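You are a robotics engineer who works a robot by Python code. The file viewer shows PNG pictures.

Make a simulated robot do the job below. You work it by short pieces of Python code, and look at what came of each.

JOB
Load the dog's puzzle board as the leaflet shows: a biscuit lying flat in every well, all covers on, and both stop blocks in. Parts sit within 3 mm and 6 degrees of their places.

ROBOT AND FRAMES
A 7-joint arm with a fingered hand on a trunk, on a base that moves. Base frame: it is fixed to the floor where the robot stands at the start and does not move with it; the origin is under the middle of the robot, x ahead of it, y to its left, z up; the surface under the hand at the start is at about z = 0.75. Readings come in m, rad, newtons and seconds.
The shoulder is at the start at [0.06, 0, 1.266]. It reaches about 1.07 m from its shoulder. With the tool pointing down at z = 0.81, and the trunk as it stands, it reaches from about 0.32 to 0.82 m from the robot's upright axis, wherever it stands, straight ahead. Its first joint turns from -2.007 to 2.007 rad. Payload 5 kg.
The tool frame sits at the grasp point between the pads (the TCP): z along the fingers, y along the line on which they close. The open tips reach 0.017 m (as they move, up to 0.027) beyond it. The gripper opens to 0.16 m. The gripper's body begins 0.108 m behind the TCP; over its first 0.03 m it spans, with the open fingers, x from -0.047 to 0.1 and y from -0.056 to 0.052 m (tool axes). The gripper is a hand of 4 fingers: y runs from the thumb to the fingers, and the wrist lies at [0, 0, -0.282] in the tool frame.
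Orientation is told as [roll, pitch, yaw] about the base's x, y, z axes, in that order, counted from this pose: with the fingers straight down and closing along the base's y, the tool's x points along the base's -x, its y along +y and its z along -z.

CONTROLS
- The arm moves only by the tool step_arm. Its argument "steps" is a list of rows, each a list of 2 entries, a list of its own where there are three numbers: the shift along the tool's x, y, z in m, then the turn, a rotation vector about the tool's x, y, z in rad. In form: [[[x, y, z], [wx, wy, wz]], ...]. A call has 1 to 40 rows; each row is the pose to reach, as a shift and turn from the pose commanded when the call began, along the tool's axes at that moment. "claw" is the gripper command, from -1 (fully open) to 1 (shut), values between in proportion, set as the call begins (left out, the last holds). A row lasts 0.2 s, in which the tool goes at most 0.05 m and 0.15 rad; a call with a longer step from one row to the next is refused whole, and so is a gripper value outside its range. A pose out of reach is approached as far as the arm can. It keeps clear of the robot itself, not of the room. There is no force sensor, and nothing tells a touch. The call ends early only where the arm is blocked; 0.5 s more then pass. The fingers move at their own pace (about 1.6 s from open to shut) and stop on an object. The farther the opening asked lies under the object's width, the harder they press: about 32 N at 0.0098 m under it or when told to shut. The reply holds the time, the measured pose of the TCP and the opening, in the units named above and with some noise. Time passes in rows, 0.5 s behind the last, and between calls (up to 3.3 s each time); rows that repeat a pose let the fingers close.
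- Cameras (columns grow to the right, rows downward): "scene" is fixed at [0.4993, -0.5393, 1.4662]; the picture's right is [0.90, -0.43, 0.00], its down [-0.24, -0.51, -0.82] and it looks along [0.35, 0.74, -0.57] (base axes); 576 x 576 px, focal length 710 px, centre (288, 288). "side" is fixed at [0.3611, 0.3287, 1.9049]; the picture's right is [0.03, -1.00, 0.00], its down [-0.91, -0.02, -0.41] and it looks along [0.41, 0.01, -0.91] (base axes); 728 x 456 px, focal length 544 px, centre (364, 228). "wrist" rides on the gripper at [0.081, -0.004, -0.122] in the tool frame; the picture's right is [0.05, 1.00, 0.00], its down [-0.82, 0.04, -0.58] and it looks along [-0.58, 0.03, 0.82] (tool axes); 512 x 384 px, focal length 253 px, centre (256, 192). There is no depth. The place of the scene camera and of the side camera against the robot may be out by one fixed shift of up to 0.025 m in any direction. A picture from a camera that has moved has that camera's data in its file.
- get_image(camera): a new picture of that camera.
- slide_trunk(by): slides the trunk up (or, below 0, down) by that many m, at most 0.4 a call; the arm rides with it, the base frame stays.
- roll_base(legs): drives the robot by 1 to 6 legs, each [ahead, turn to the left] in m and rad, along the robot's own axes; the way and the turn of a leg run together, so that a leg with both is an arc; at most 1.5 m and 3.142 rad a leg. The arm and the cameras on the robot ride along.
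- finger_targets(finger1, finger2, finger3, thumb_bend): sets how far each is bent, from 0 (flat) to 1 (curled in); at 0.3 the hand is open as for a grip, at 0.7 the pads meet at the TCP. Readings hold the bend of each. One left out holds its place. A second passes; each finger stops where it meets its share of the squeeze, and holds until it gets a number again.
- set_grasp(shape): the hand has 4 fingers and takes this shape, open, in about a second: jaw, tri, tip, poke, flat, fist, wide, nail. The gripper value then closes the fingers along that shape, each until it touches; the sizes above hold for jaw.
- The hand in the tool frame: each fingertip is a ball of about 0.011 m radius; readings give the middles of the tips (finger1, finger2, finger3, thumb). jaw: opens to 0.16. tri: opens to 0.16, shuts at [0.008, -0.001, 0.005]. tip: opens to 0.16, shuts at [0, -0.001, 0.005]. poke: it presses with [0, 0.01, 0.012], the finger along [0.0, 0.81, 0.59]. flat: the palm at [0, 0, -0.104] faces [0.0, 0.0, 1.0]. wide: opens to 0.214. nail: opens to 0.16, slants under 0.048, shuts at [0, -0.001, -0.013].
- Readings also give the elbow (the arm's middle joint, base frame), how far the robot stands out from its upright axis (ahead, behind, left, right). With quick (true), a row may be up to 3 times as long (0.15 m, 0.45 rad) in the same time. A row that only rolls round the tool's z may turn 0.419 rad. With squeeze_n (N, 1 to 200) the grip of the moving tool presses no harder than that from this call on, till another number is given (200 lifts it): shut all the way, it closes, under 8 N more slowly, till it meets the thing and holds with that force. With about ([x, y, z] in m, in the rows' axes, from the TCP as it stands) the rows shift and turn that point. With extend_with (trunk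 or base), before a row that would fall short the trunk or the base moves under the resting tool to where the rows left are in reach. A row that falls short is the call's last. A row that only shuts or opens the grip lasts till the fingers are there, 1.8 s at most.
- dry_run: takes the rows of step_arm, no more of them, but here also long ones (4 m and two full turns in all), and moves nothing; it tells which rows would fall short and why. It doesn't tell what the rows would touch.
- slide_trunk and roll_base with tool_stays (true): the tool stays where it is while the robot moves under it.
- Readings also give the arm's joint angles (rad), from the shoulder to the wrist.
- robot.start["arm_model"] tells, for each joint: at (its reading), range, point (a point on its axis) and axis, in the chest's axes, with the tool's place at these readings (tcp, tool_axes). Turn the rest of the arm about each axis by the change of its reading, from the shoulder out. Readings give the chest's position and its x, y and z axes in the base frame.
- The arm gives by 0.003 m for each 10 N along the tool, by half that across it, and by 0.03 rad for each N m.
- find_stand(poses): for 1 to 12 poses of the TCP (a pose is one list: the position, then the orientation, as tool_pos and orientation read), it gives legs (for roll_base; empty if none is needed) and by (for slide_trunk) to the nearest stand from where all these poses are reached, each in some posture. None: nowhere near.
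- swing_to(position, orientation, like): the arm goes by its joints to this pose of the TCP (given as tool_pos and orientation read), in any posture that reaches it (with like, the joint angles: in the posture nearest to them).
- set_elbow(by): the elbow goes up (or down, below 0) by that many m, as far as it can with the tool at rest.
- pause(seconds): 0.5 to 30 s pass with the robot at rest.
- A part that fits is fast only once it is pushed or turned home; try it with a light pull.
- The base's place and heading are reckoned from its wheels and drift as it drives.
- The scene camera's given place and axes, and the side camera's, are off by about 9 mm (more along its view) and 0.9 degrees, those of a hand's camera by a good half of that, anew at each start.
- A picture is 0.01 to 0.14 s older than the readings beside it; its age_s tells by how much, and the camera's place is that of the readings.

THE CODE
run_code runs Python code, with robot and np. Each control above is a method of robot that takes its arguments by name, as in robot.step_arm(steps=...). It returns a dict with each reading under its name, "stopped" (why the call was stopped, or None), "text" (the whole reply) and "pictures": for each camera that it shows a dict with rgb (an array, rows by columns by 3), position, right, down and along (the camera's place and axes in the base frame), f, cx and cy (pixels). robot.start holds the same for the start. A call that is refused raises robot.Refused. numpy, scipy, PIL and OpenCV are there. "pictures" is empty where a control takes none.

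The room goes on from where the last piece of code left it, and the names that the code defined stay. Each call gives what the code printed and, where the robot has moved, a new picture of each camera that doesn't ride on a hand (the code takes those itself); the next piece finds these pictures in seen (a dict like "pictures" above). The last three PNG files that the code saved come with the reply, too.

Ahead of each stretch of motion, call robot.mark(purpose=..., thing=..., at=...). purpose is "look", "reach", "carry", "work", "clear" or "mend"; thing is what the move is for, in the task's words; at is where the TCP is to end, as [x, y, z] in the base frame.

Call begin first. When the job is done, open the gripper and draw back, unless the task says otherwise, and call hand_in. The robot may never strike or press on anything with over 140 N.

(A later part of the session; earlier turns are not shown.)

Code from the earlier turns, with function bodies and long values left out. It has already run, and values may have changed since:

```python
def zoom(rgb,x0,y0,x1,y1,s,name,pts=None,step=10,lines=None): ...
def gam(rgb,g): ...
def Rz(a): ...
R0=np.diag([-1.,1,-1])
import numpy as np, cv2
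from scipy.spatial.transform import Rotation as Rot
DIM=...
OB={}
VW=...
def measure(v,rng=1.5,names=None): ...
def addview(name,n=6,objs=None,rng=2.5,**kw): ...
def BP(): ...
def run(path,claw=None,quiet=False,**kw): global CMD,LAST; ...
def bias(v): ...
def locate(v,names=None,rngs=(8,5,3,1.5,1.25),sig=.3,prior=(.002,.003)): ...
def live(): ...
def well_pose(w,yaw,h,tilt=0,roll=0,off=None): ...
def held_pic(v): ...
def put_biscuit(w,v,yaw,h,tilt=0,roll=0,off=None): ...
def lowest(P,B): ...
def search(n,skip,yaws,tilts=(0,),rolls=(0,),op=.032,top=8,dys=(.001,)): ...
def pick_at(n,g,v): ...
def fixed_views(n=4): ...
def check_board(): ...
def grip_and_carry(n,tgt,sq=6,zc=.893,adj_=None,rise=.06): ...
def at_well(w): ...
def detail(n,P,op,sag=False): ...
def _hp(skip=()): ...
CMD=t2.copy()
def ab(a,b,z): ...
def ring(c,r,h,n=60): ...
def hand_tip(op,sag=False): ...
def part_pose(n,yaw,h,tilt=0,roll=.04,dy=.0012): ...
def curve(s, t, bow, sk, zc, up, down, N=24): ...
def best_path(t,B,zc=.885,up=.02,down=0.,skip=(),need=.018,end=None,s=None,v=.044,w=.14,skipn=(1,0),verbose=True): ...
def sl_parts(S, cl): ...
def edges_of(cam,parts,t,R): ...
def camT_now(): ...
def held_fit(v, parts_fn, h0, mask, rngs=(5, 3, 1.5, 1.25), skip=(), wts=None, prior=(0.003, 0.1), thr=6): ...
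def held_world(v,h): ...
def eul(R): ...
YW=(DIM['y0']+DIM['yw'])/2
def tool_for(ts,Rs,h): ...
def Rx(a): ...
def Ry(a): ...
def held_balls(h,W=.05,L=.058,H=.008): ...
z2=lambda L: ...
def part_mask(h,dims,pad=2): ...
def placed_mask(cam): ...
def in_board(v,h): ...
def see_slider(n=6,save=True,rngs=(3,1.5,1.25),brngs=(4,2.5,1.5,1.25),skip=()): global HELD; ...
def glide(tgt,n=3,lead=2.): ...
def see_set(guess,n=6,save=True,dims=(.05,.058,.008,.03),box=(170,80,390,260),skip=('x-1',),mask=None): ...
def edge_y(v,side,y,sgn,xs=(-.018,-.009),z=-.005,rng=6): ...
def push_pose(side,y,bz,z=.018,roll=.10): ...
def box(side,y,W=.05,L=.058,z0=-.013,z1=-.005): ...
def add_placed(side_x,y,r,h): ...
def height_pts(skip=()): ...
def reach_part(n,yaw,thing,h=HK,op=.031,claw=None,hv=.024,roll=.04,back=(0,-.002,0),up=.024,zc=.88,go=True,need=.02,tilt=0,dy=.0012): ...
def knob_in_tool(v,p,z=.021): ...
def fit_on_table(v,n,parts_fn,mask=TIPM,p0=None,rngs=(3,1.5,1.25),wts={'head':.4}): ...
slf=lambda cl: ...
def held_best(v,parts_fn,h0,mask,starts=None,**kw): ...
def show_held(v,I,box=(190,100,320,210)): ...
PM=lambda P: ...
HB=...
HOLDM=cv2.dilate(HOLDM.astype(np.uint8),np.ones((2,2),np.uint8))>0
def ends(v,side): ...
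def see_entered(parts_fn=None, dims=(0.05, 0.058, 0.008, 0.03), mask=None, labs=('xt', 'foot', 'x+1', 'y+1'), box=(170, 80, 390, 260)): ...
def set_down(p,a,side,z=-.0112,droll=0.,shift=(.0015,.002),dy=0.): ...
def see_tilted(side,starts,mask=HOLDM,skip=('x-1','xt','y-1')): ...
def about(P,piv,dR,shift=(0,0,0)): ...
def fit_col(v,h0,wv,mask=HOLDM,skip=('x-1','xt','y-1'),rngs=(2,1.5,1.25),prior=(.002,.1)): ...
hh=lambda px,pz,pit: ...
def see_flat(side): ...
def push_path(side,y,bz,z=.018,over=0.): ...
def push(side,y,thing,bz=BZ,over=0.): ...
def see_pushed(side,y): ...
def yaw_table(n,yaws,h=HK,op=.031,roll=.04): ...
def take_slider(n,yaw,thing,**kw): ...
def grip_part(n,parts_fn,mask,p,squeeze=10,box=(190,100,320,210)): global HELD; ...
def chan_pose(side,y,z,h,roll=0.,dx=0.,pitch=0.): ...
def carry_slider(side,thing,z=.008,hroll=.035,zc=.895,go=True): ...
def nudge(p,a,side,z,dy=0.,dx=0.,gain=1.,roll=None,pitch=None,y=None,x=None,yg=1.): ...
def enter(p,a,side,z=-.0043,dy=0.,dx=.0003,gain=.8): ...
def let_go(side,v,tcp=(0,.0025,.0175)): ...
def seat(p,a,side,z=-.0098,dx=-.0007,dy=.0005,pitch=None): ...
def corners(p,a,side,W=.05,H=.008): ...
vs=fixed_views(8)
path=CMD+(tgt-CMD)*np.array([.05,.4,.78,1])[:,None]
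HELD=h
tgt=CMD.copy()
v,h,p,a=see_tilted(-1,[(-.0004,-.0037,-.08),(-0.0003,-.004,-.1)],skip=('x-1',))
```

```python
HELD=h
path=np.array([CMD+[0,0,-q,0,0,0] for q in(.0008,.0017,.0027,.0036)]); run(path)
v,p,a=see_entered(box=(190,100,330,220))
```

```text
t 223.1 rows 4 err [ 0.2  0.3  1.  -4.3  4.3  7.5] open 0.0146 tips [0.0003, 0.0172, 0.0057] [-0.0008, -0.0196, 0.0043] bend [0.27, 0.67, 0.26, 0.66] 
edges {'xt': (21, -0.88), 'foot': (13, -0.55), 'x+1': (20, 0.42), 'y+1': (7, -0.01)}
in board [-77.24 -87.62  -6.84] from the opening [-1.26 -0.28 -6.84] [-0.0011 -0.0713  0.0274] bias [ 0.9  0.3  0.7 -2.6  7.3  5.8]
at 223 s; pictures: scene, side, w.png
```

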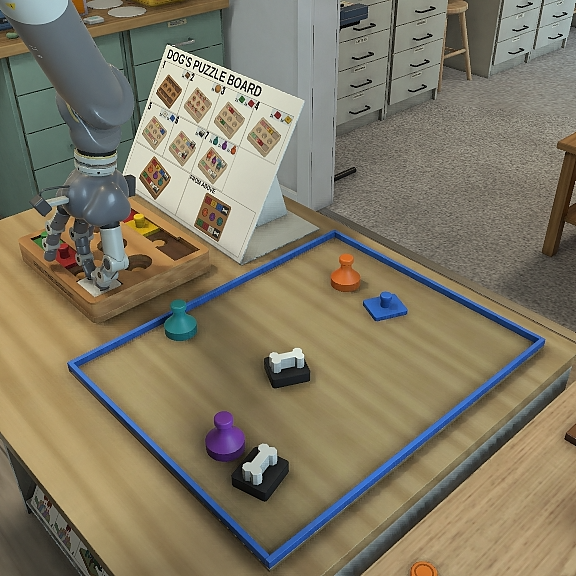

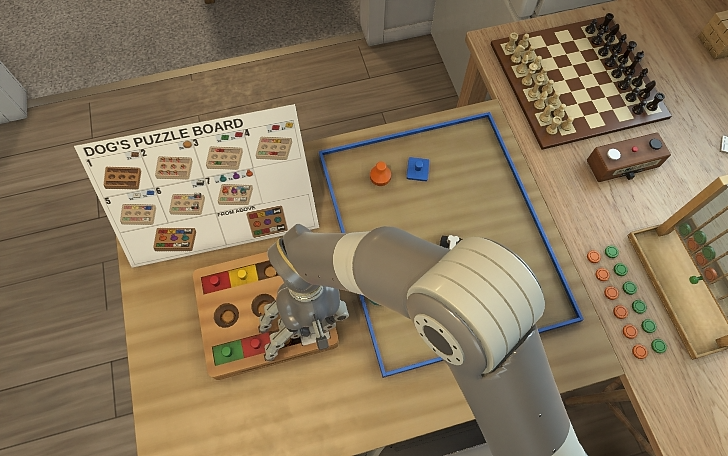

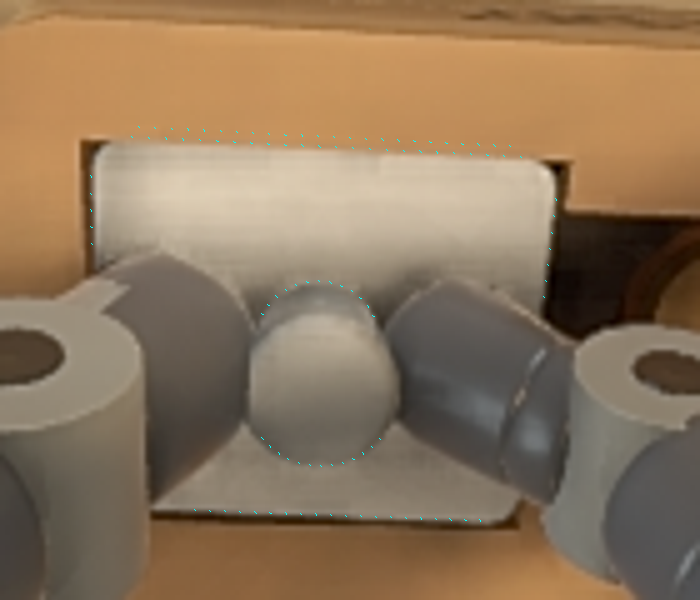

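```python
tgt=nudge(p,a,-1,-.0094,dx=-.0003,dy=.0004,yg=0,pitch=-.05); print(((tgt-CMD)*1000).round(1))
path=CMD+(tgt-CMD)*np.array([.1,.5,1])[:,None]; path[:,2]=CMD[2]+(tgt-CMD)[2]*np.array([.4,.75,1]); run(path)
v,p,a=see_entered(box=(190,100,330,220))
```

```text
[  1.2   1.1  -2.5   0.1 -21.3   0.4]
t 224.0 rows 3 err [-1.2  2.3 -0.6 -4.3 10.6  3.1] open 0.0146 tips [0.0003, 0.0172, 0.0057] [-0.0008, -0.0196, 0.0043] bend [0.27, 0.67, 0.26, 0.66] 
edges {'xt': (24, -0.34), 'foot': (12, 0.36), 'x+1': (3, -1.04), 'y+1': (7, -0.38)}
in board [-76.52 -87.   -10.35] from the opening [ -0.53   0.35 -10.35] [-0.0017 -0.0546  0.0222] bias [ 0.5  0.3 -0.3 -4.4 11.8  0.4]
at 224 s; pictures: scene, side, w.png
```

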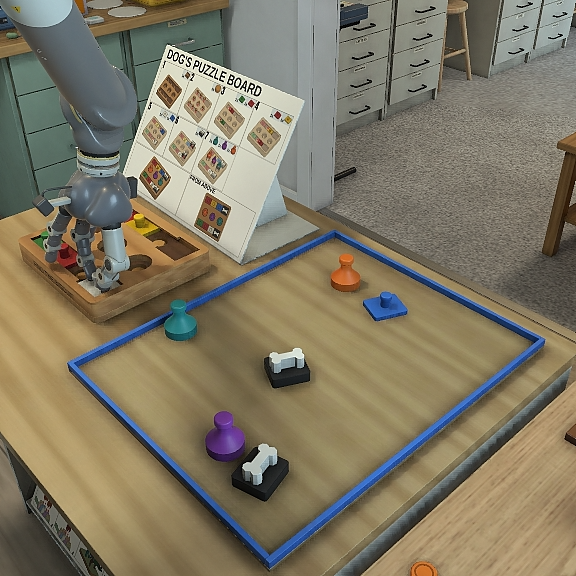

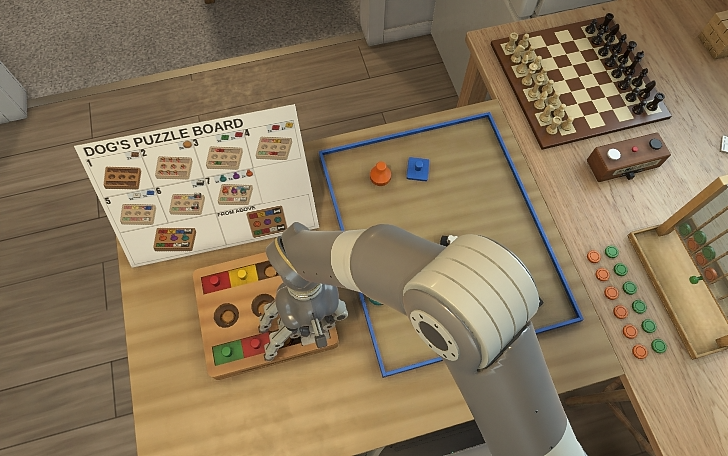

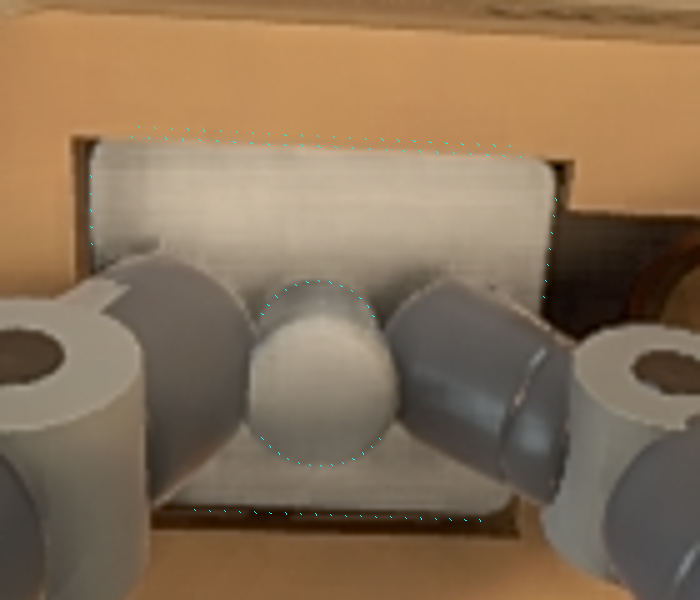

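```python
v=let_go(-1,v,tcp=(0,.0022,.017))
```

```text
[1.6 2.5 2.4]
t 225.2 rows 2 err [ 0.1  2.1  0.4 -4.3  2.6  2.1] open 0.029 tips [0.0001, 0.0254, 0.007] [0.0001, -0.0268, 0.0038] bend [0.09, 0.63, 0.09, 0.63] 
TCP [ 0.3  3.3 16.2] bias [ 0.7  2.  -1.  -2.8  2.8 -0.6]
at 225 s; pictures: scene, side, w.png
```

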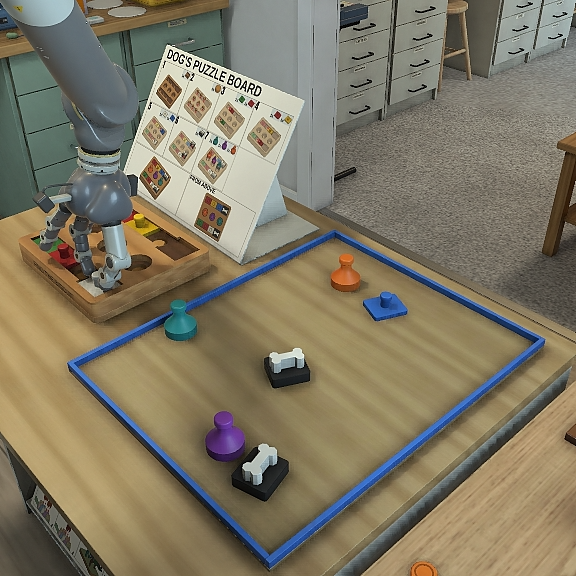

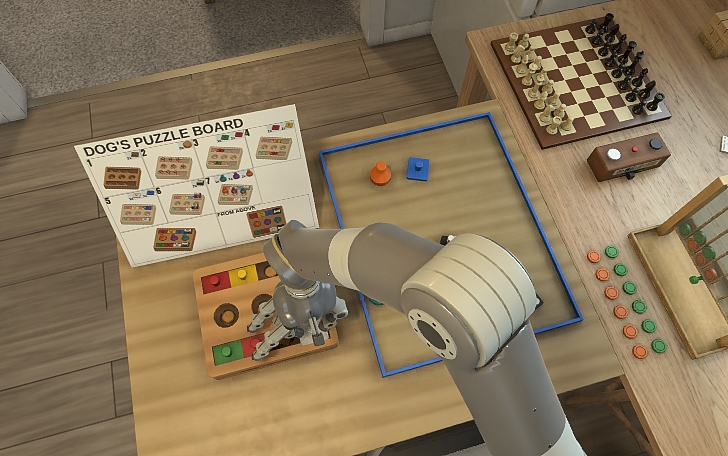

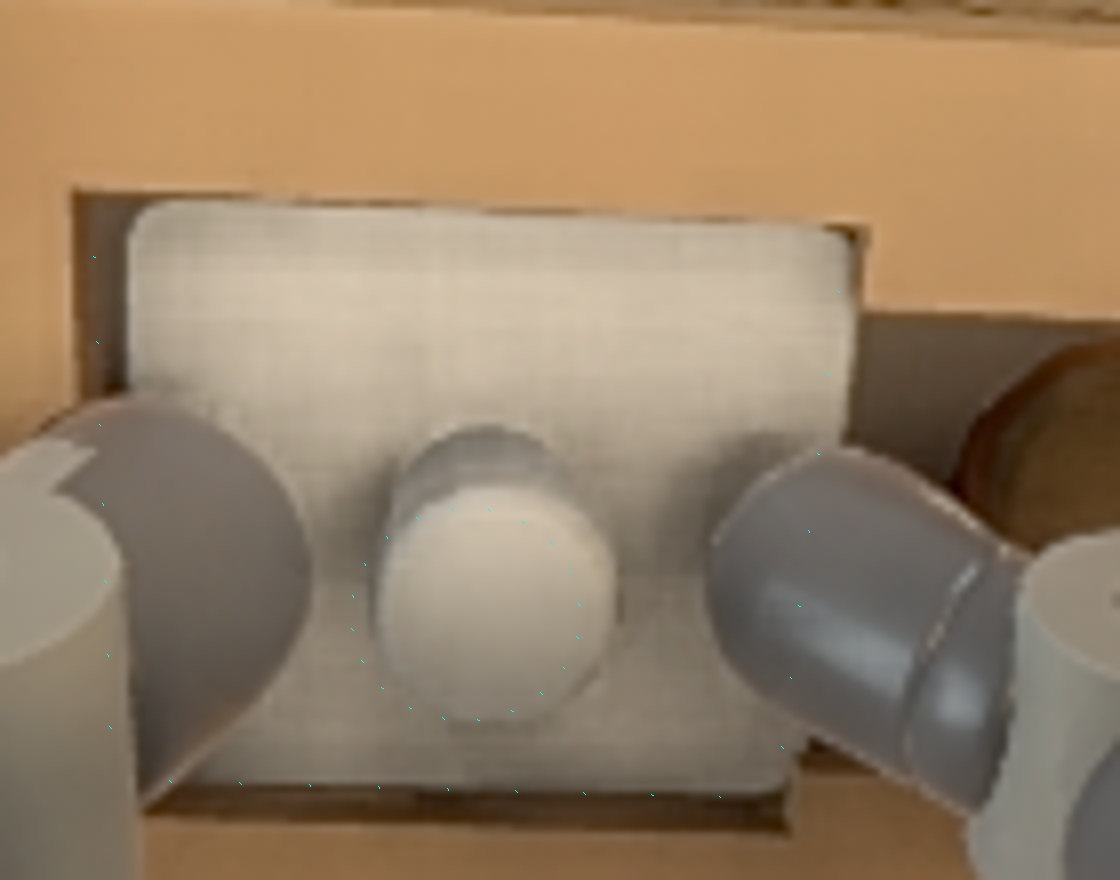

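```python
v=push(-1,-.0278,'white slider',bz=np.array([.0008,.0004,-.0008]))
```

```text
8 [ 3.4  3.9  8.8 19.9 16.   7.1  2.3  2.2]
t 227.3 rows 8 err [-0.4  1.3 -0.5 -4.8  2.   5. ] open 0.029 tips [0.0001, 0.0254, 0.007] [-0.0004, -0.028, 0.0039] bend [0.01, 0.63, 0.02, 0.63] 
TCP [-76.  -22.   18.3] 0.11 146
slider middle at -27.6 wanted -27.799999999999997 [-56.2 -56.2 -56.3 -56.3 -56.3 -56.3 -56.3 -56.2] [50. 57. 57. 56. 55. 53. 53. 54.]
board moved by [ 0.   0.1 -0.3] (np.float64(0.090909852473299), 356)
at 227 s; pictures: scene, side, w.png
```

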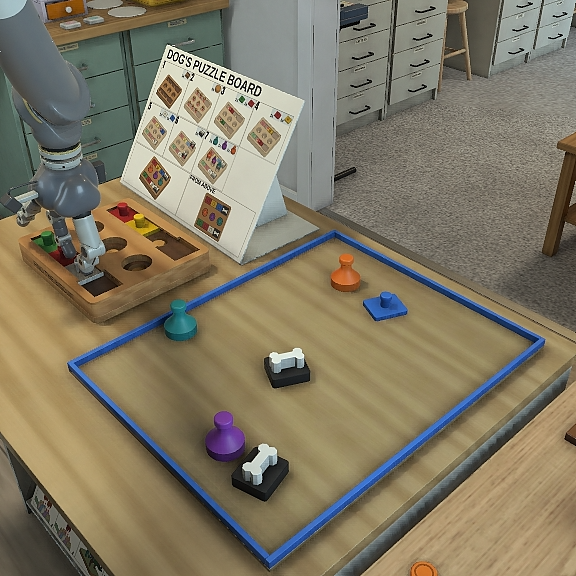

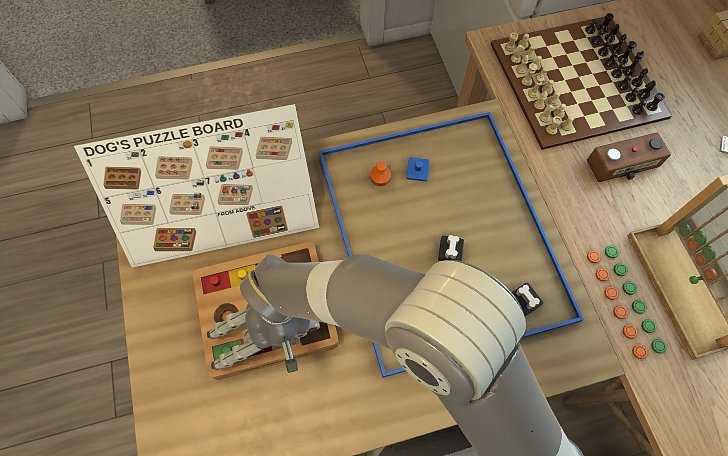

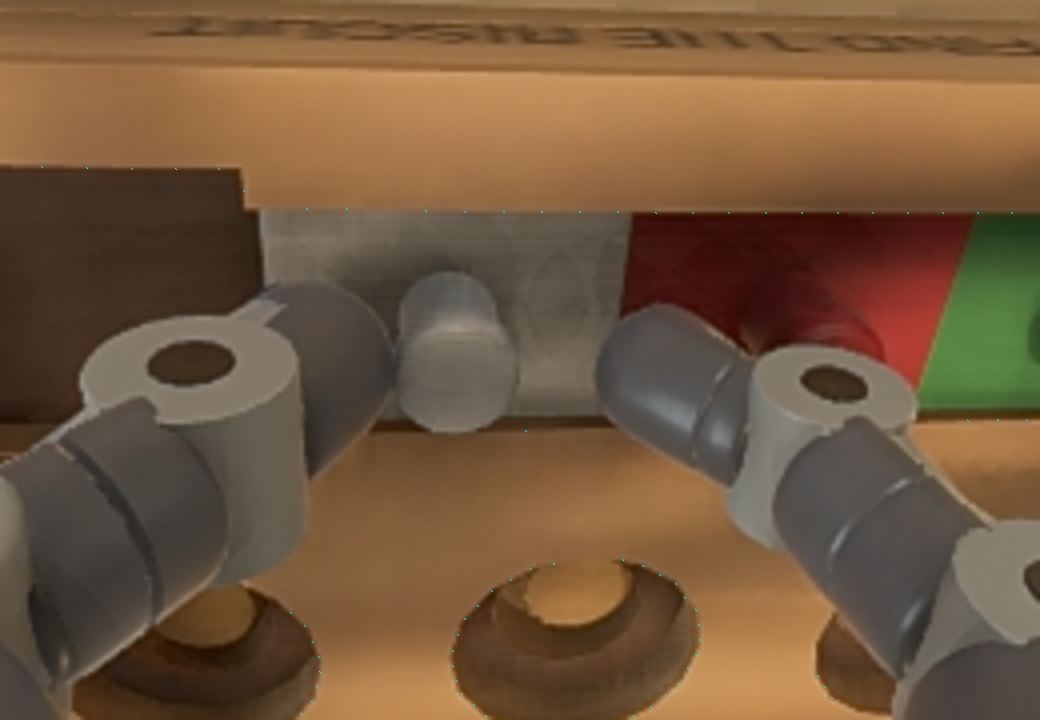

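```python
print(OB['blue']['p']); yaw_table('blue',[1.4,1.47])
v,p2,k=take_slider('blue',1.46,'blue slider')
```

```text
[1.03029593 0.20257575 1.47065321]
1.4 [(np.float64(53.1), 'orange'), (np.float64(46.1), 'orange')]
1.47 [(np.float64(54.8), 'blkM'), (np.float64(52.1), 'orange')]
bow 0 skew 0 clear 0.0238 placed rows 14
whole way (0.0122, 'blue', 12) every row is in reach
t 230.7 rows 14 err [-0.3 -3.2  0.5 -3.  -1.   1. ] open 0.029 tips [0.0001, 0.0254, 0.007] [-0.0004, -0.028, 0.0039] bend [0.01, 0.63, 0.02, 0.63] 
Wx fit [ 2.1 -2.3  0.6 -0.5 -0.5  0.7] 0.14 76 bias [ 0.1 -3.3 -0.6  0.2  0.7 -3.1]
blue off by [ 0.5 -0.9  4.4] res 0.26 98
knob in tool [-2.4 -3.2 28.6] h 49.7
t 231.7 rows 4 err [-0.7 -0.1 -0.9 -3.  -1.  -1. ] open 0.029 tips [0.0001, 0.0254, 0.007] [-0.0004, -0.028, 0.0039] bend [0.01, 0.63, 0.02, 0.63] 
Wx fit [ 1.3 -2.3  2.3  1.6 -0.1 -0.5] 0.21 62 bias [ 0.9 -1.2  0.7 -0.7  0.5 -4.9]
blue off by [ 0.1  0.  -1.3] res 0.2 88
knob in tool [ 0.5 -1.5  6.3] h 27.4
at 232 s; pictures: scene, side, f.png, w.png
```

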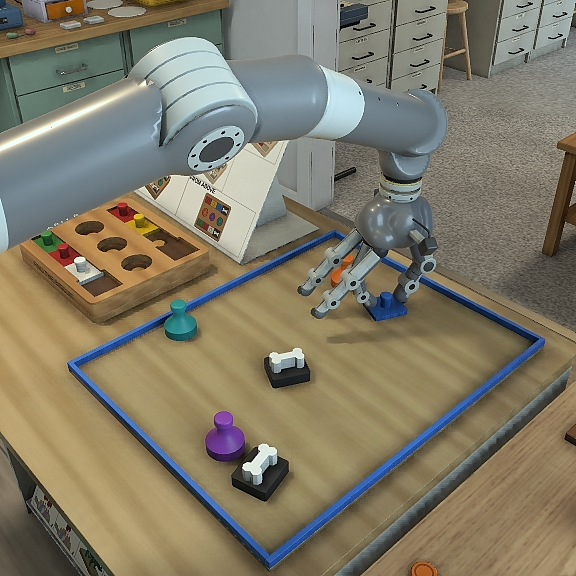

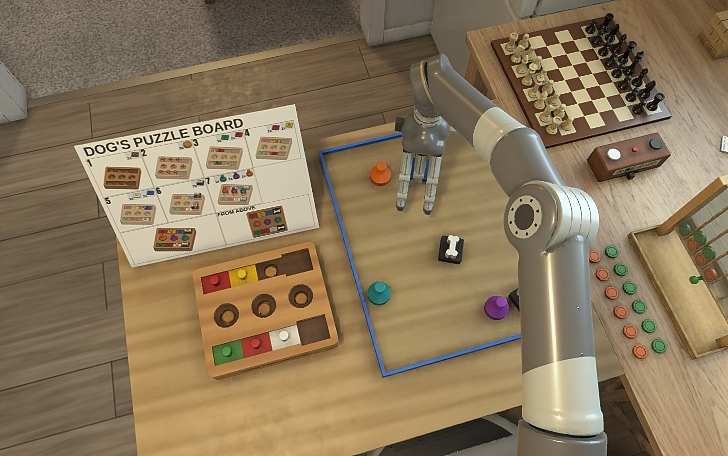

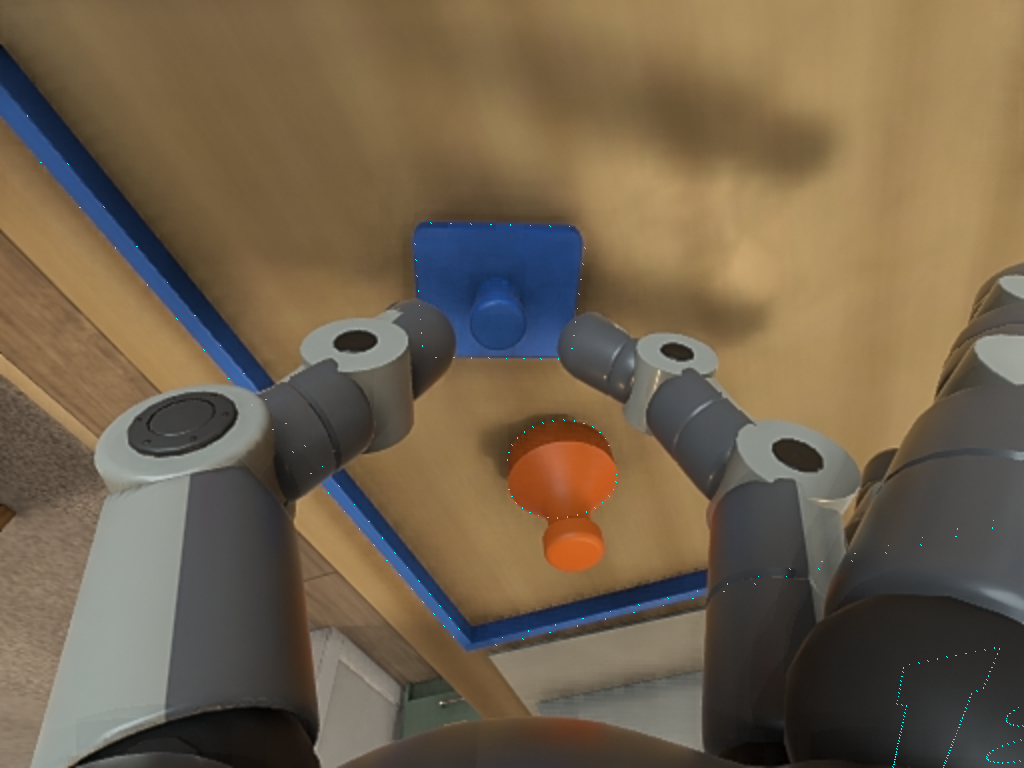

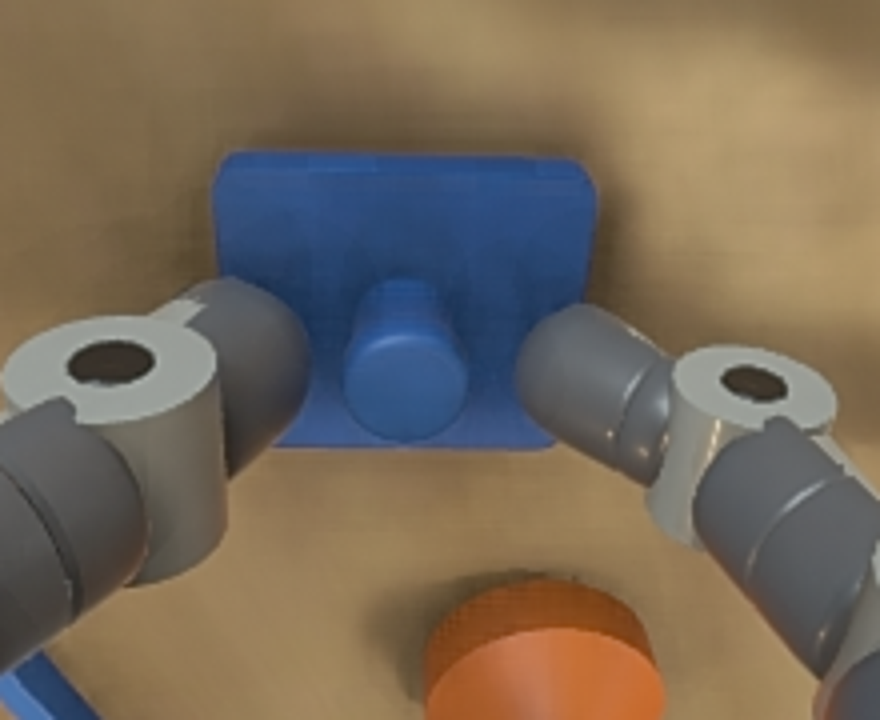

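```python
v=grip_part('blue',slf,HOLDM,p2); OB['blue']['gone']=True; H_TAB=HELD; PIT=-.08; print(carry_slider(1,'blue slider',go=False).round(3))
```

```text
t 233.2 rows 2 err [-0.8 -0.2 -1.  -3.  -1.  -1. ] open 0.0193 tips [-0.0005, 0.016, 0.0051] [-0.0002, -0.0208, 0.0035] bend [0.17, 0.68, 0.17, 0.65] 
Wx fit [ 1.5 -0.8  1.4  1.2 -0.3 -0.7] 0.2 56 bias [ 1.   0.2 -0.2 -1.   0.3 -5.5]
held [-4.05 -2.44 31.76] [-0.024 -0.342  0.038] moved [ 0.6  5.9 -5.4] [ 1.423 -0.341  0.075] res 0.08 76
bow 0 skew 0 clear 0.0268 orange rows 12
hover [ 0.7766  0.4697  0.8624  0.3281 -0.2612  0.0289] whole way (0.0266, 'orange', 2) every row is in reach
[[ 1.029  0.204  0.832  1.459 -0.     0.04 ]
 [ 1.017  0.216  0.865  1.407 -0.012  0.039]
 [ 0.995  0.24   0.89   1.306 -0.035  0.038]
 [ 0.966  0.269  0.895  1.18  -0.065  0.037]
 [ 0.938  0.299  0.895  1.052 -0.094  0.036]
 [ 0.909  0.33   0.895  0.924 -0.124  0.035]
 [ 0.881  0.36   0.895  0.796 -0.153  0.033]
 [ 0.852  0.39   0.895  0.668 -0.183  0.032]
 [ 0.824  0.42   0.895  0.539 -0.212  0.031]
 [ 0.796  0.45   0.887  0.414 -0.241  0.03 ]
 [ 0.777  0.469  0.871  0.331 -0.261  0.029]
 [ 0.777  0.47   0.865  0.328 -0.261  0.029]
 [ 0.777  0.47   0.862  0.328 -0.261  0.029]]
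at 233 s; pictures: scene, side, w.png
```

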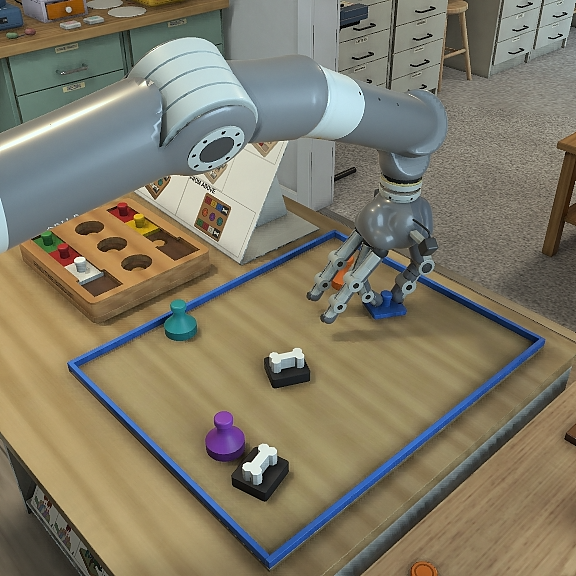

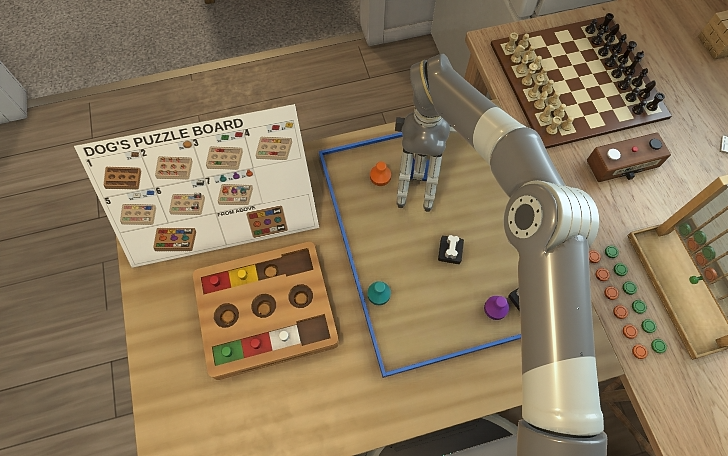

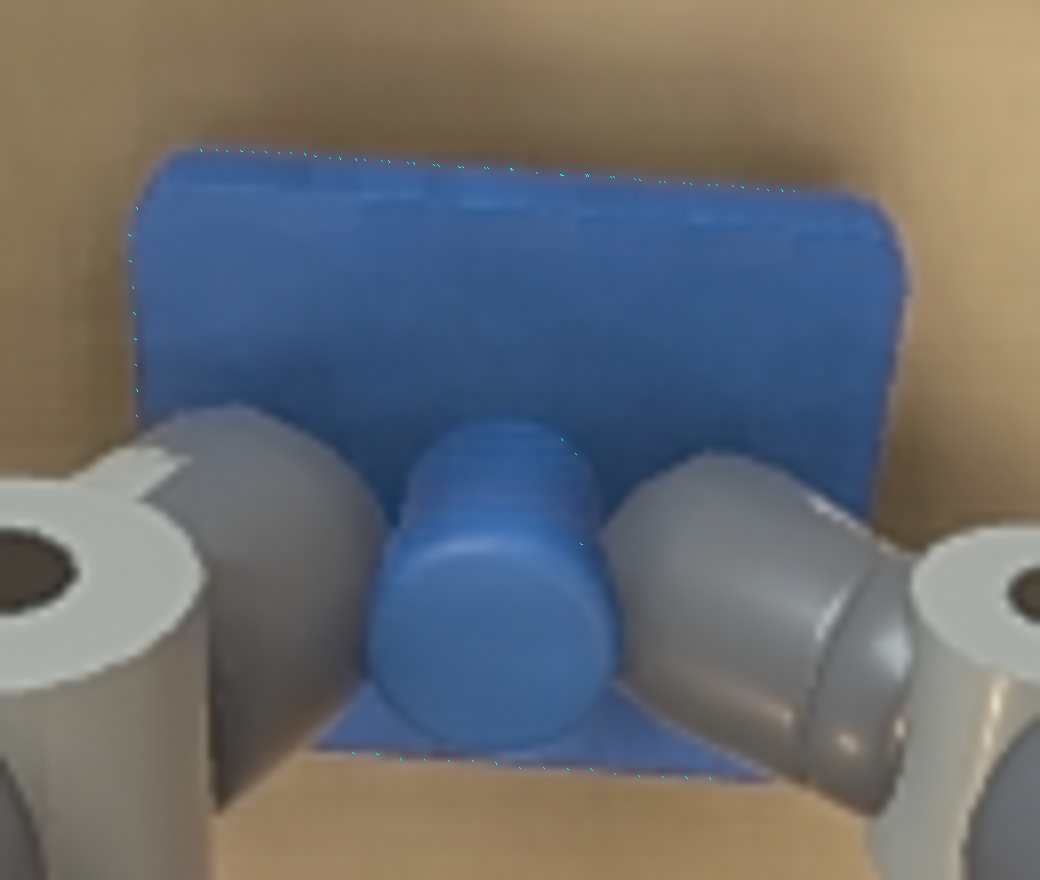

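```python
for t0,e0 in(([.8,.6,23.8],[-.01,0,.06]),([.5,0,24.5],[0,0,.05]),([1,0,23.5],[0,0,.08])):
    h0=(np.array(t0)/1000,R0.T@Rot.from_euler('ZYX',e0).as_matrix())
    h,I=held_fit(v,slf,h0,HOLDM,wts={'head':.5},rngs=(3,2,1.5,1.25),skip=('xt',),thr=3.5); tw,Rw=held_world(v,h)
    print('held',(h[0]*1000).round(2),eul(R0@h[1]).round(3),'moved',((tw-np.r_[p2[:2],DIM['zt']])*1000).round(1),eul(Rw).round(3),'res',round(I['res'],2),{str(k):x for k,x in I['by'].items()})
show_held(v,I)
```

```text
held [ 0.26 -0.2  23.64] [-0.007 -0.003  0.048] moved [-1.8  1.8  2.8] [ 1.452 -0.003  0.083] res 0.12 {'foot': (14, 0.2), 'head': (9, -0.19), 'x+1': (15, -0.0), 'x-1': (24, -0.05), 'y+1': (8, 0.07), 'y-1': (7, 0.12)}
held [ 0.26 -0.2  23.65] [-0.007 -0.003  0.048] moved [-1.8  1.8  2.8] [ 1.452 -0.003  0.083] res 0.12 {'foot': (14, 0.2), 'head': (9, -0.19), 'x+1': (15, -0.0), 'x-1': (24, -0.05), 'y+1': (8, 0.07), 'y-1': (7, 0.12)}
held [ 0.27 -0.15 23.65] [-0.004 -0.003  0.055] moved [-1.9  1.8  2.8] [ 1.454 -0.003  0.089] res 0.11 {'foot': (14, 0.2), 'head': (9, -0.13), 'x+1': (15, 0.0), 'x-1': (24, -0.04), 'y+1': (8, 0.07), 'y-1': (7, 0.11)}
at 233 s; pictures: w.png
```

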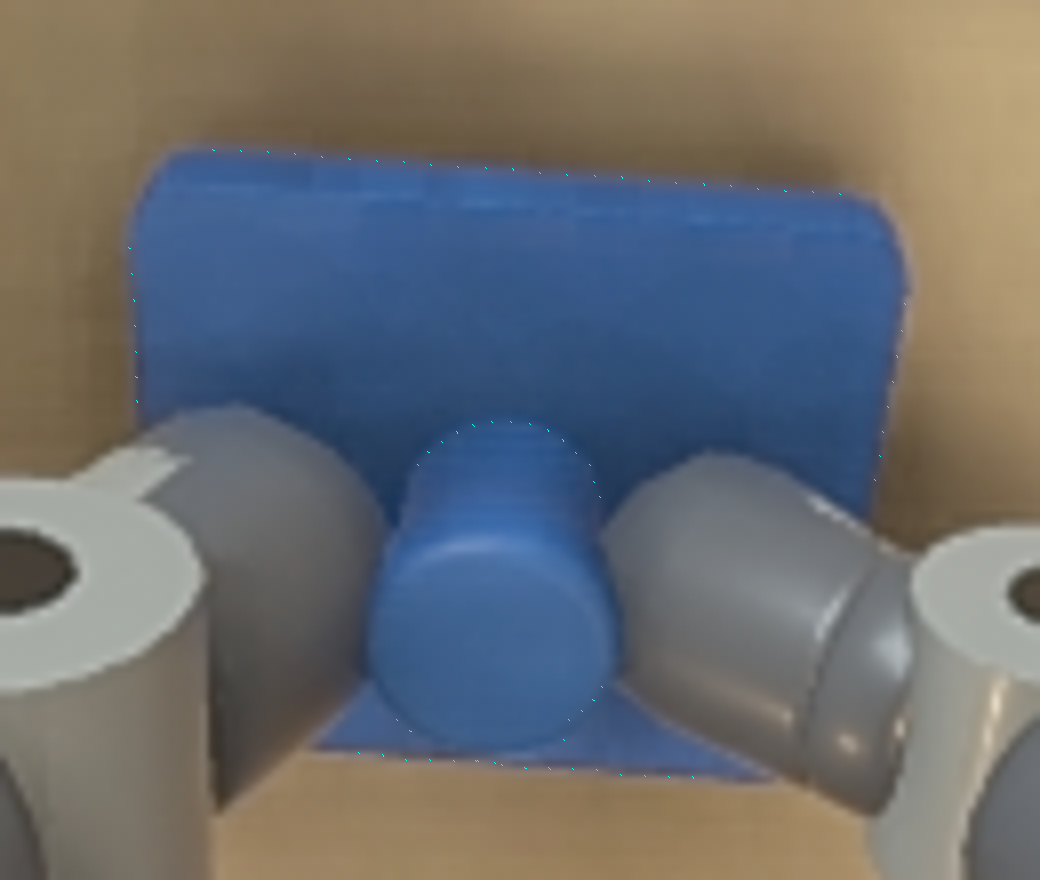

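```python
HELD=h; PIT=-.07
def see_slider(n=8,save=True,rngs=(3,1.5,1.25),brngs=(4,2.5,1.5,1.25),skip=('xt',),thr=4):
    global HELD
    v=addview('H',n=n,objs=['board'],sr=.004,sp=.001); VW.pop('H')
    h,I=held_fit(v,slf,HELD,HOLDM,wts={'head':.5},rngs=rngs,skip=skip,thr=thr); HELD=h
    v['mask']=HB|part_mask(h,(.05,.058,.008,.03))|placed_mask(v['cam']); d,e,k=locate(v,rngs=brngs,prior=(.003,.004))
    p,a=in_board(v,h); side=np.sign(p[0])
    print('held',(h[0]*1000).round(2),eul(R0@h[1]).round(3),'res',round(I['res'],2),I['n'],'| board fit',(d*1000).round(1),round(e,2),k,'bias',(bias(v)*1000).round(1))
    print('slider from the opening',((p-[side*DIM['co'],YW,0])*1000).round(2),'yaw,pitch,roll',a.round(4))
    if save:
        M=measure(v,1.25); zoom(gam(v['rgb'],.8),170,80,390,260,5,'w.png',step=0,lines=[[q,q+.25] for q in np.vstack([I['e'],M['board'][1]])])
    return v,p,a
carry_slider(1,'blue slider',z=.009,hroll=.005); v,p,a=see_slider(); d=ends(v,1)
```

```text
bow 0 skew 0 clear 0.0293 orange rows 12
hover [0.7717 0.4666 0.8552 0.3003 0.0668 0.0047] whole way (0.0293, 'orange', 2) every row is in reach
t 236.2 rows 13 err [-0.8  1.6 -0.7 -1.3  1.2 -0.7] open 0.0192 tips [-0.0005, 0.016, 0.0051] [-0.0002, -0.0208, 0.0035] bend [0.27, 0.68, 0.27, 0.65] 
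held [ 0.12 -0.26 23.55] [-0.019 -0.001  0.023] res 0.09 78 | board fit [ 1.2  0.5  0.5 -0.3 -1.7  0.1] 0.16 70 bias [ 0.4  0.9  0.2 -0.6  4.6 -3. ]
slider from the opening [0.69 0.21 9.32] yaw,pitch,roll [-0.0155 -0.0725  0.0263]
ends seen off by [-0.05 -0.33] 49.0 45.0
at 236 s; pictures: scene, side, w.png
```

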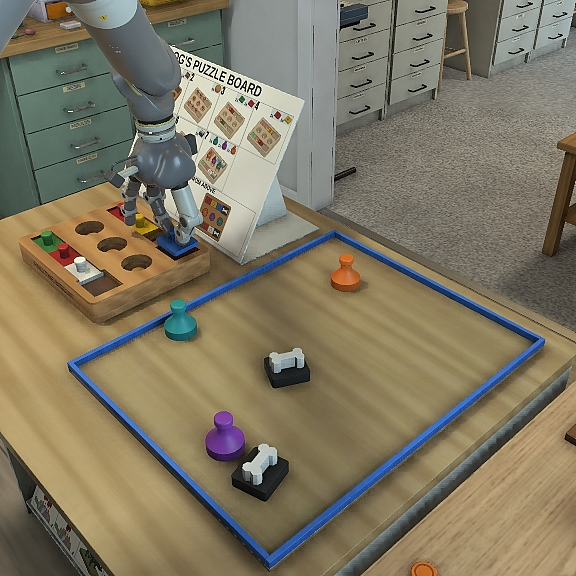

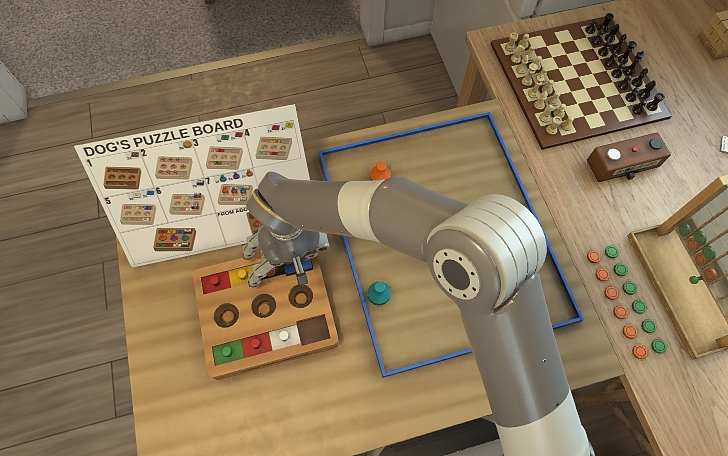

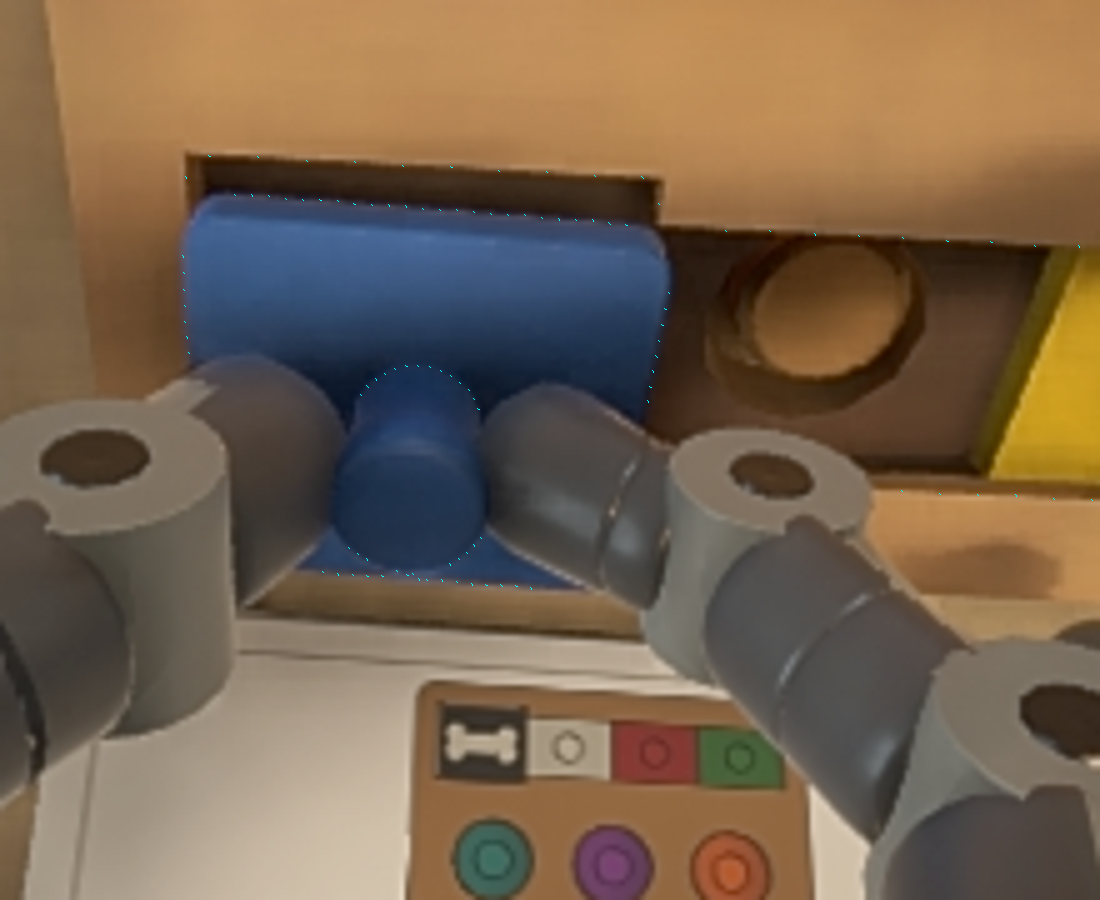

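```python
tgt=nudge(p,a,1,.0044,gain=.8,dx=.0002,dy=.0002,yg=.65); print(((tgt-CMD)*1000).round(1))
r=run(glide(tgt,3)); v,p,a=see_slider(); d=ends(v,1); corners(p,a,1)
```

```text
[-0.4 -0.1 -4.9 10.1 -0.   0. ]
t 237.1 rows 3 err [-1.  -0.1  0.4 -0.4  2.2  0.3] open 0.0192 tips [-0.0005, 0.016, 0.0051] [-0.0002, -0.0208, 0.0035] bend [0.27, 0.68, 0.27, 0.65] 
held [ 0.09 -0.31 23.59] [-0.022 -0.005  0.021] res 0.1 80 | board fit [-1.2 -1.5 -0.3 -0.5 -1.3 -1. ] 0.17 72 bias [ 0.9 -0.2  0.6 -1.   4.1 -3.8]
slider from the opening [ 0.48 -1.08  4.71] yaw,pitch,roll [-0.0081 -0.0755  0.0236]
ends seen off by [-0.17 -0.09] 53.0 55.0
[0.025, 0, 0] [array([ 25.26, -25.28,   6.03]), array([25.56, 22.71,  7.16])]
[-0.025, 0, 0] [array([-24.6 , -24.87,   2.26]), array([-24.29,  23.11,   3.39])]
[-0.025, 0, 0.008] [array([-25.2 , -25.06,  10.23]), array([-24.9 ,  22.93,  11.37])]
at 237 s; pictures: scene, side, w.png
```

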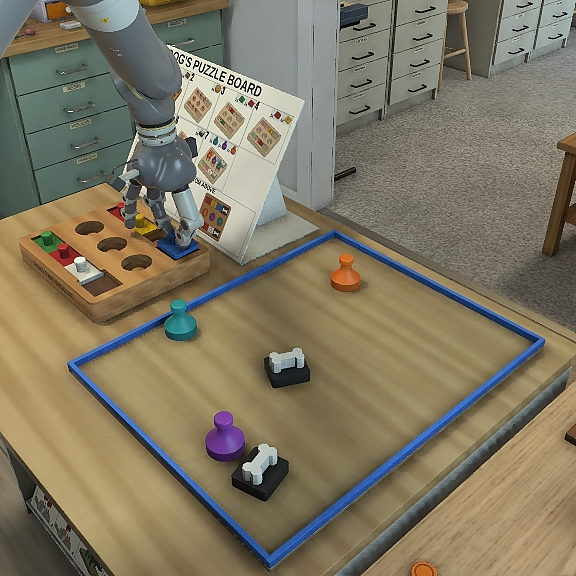

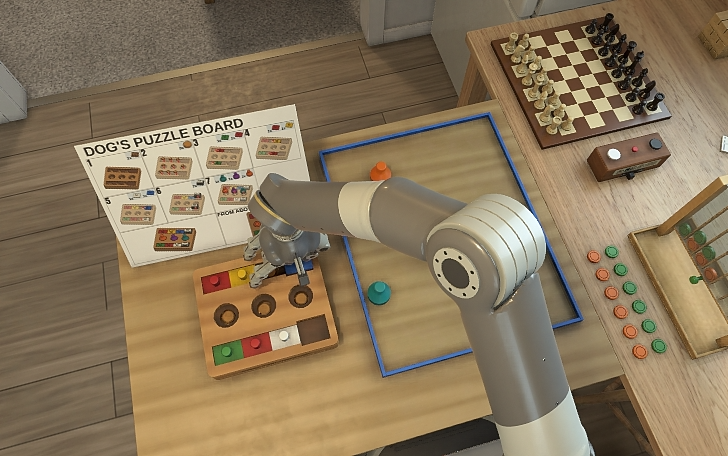

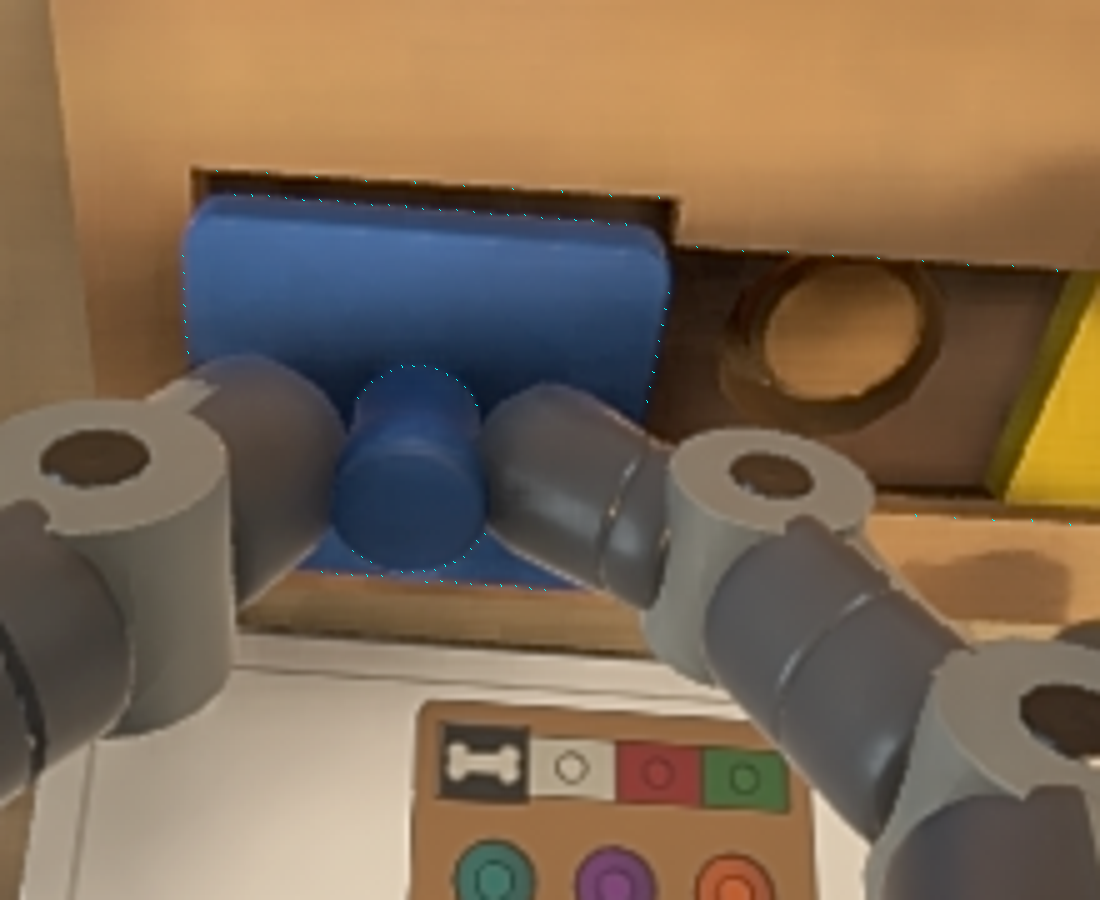

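```python
tgt=nudge(p,a,1,.0035,gain=.85,dx=.0002,dy=.0003,yg=.3); print(((tgt-CMD)*1000).round(1))
r=run(glide(tgt,1)); v,p,a=see_slider(); d=ends(v,1); corners(p,a,1)
```

```text
[-0.6  1.  -1.2  2.4  0.   0. ]
t 237.6 rows 1 err [-0.1  0.7  0.9 -4.8  2.2  0.3] open 0.0192 tips [-0.0005, 0.016, 0.0051] [-0.0002, -0.0208, 0.0035] bend [0.27, 0.68, 0.27, 0.65] 
held [ 0.05 -0.2  23.66] [-0.02  -0.007  0.027] res 0.09 81 | board fit [ 0.1 -0.1  0.5  0.2 -1.5 -1.3] 0.14 69 bias [ 1.   0.7  0.1 -3.8  3.8 -4. ]
slider from the opening [0.57 1.   2.99] yaw,pitch,roll [-0.0066 -0.077   0.0293]
ends seen off by [-0.13 -0.29] 50.0 43.0
[0.025, 0, 0] [array([ 25.39, -23.15,   4.21]), array([25.6 , 24.83,  5.62])]
[-0.025, 0, 0] [array([-24.46, -22.82,   0.37]), array([-24.25,  25.16,   1.77])]
[-0.025, 0, 0.008] [array([-25.08, -23.05,   8.34]), array([-24.87,  24.93,   9.74])]
at 238 s; pictures: scene, side, w.png
```

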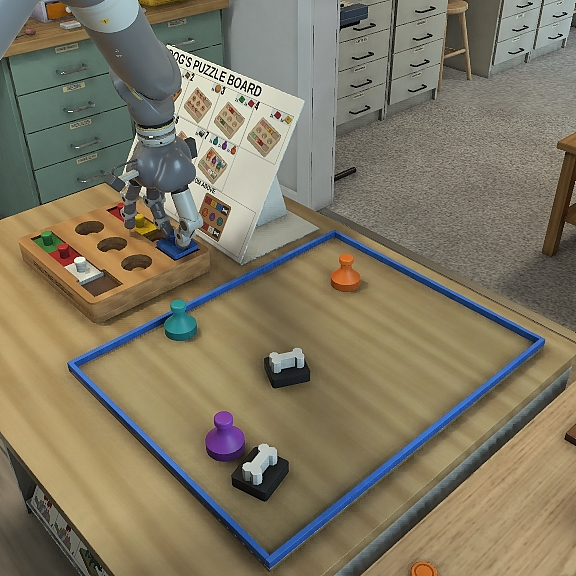

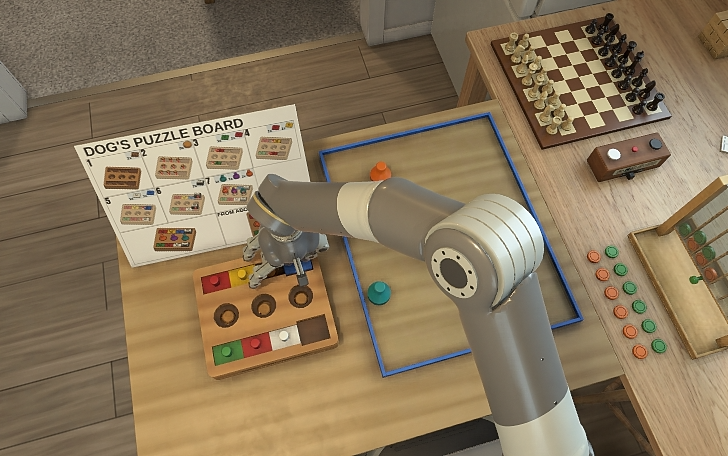

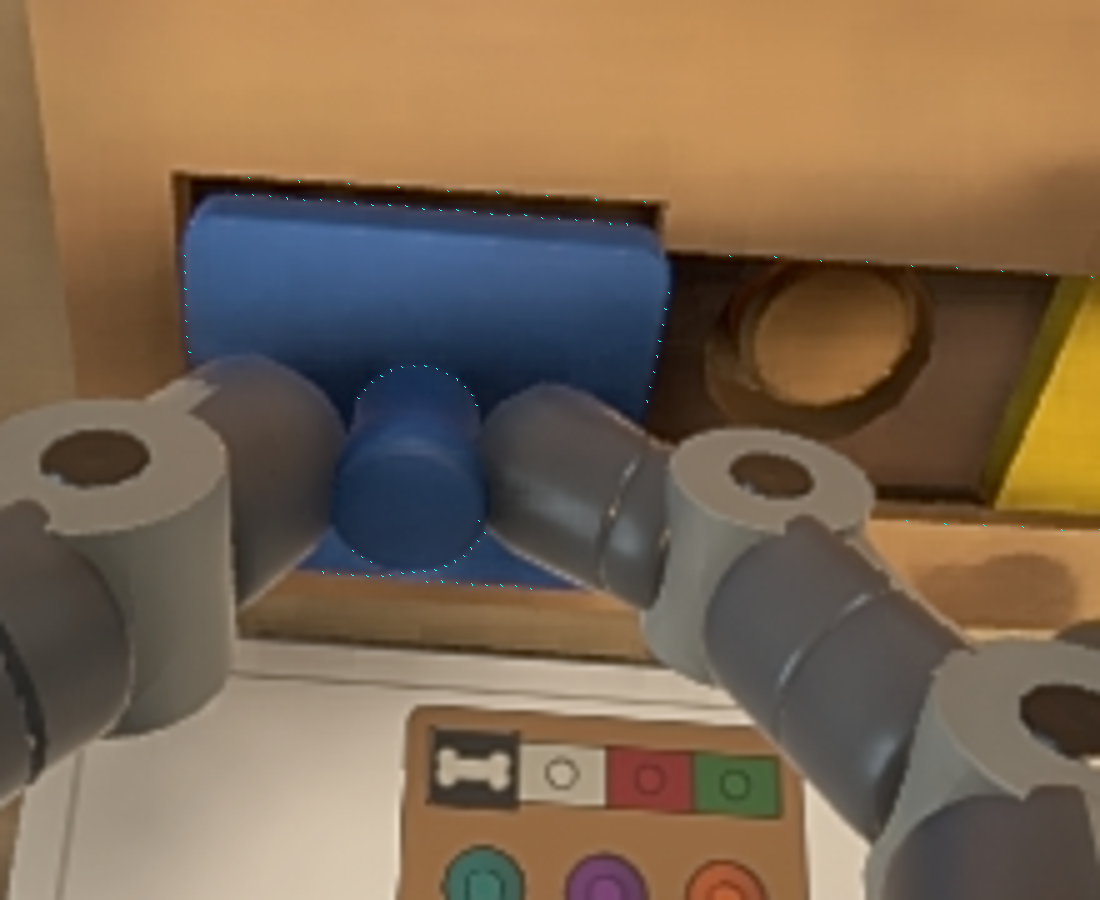

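```python
enter(p,a,1,z=-.0033,dy=.0002,dx=.0003,gain=.75); v,p,a=see_entered(); corners(p,a,1)
```

```text
[-0.  -0.6 -6.3  4.   0.   0. ]
t 238.7 rows 4 err [ 0.6  2.   0.7 -0.8  2.2 -2.7] open 0.0192 tips [-0.0005, 0.016, 0.0051] [-0.0002, -0.0208, 0.0035] bend [0.27, 0.68, 0.27, 0.65] 
edges {'xt': (24, 0.14), 'foot': (9, -0.25), 'x+1': (13, 0.06), 'y+1': (8, -0.01)}
in board [ 75.8  -86.64  -2.88] from the opening [-0.18  0.71 -2.88] [ 0.0023 -0.0748  0.0296] bias [ 0.4  0.8  0.5  1.1  1.5 -3.6]
[0.025, 0, 0] [array([ 24.85, -23.23,  -1.72]), array([24.64, 24.75, -0.3 ])]
[-0.025, 0, 0] [array([-25.01, -23.34,  -5.45]), array([-25.22,  24.64,  -4.04])]
[-0.025, 0, 0.008] [array([-25.6 , -23.58,   2.52]), array([-25.82,  24.4 ,   3.94])]
at 239 s; pictures: scene, side, w.png
```

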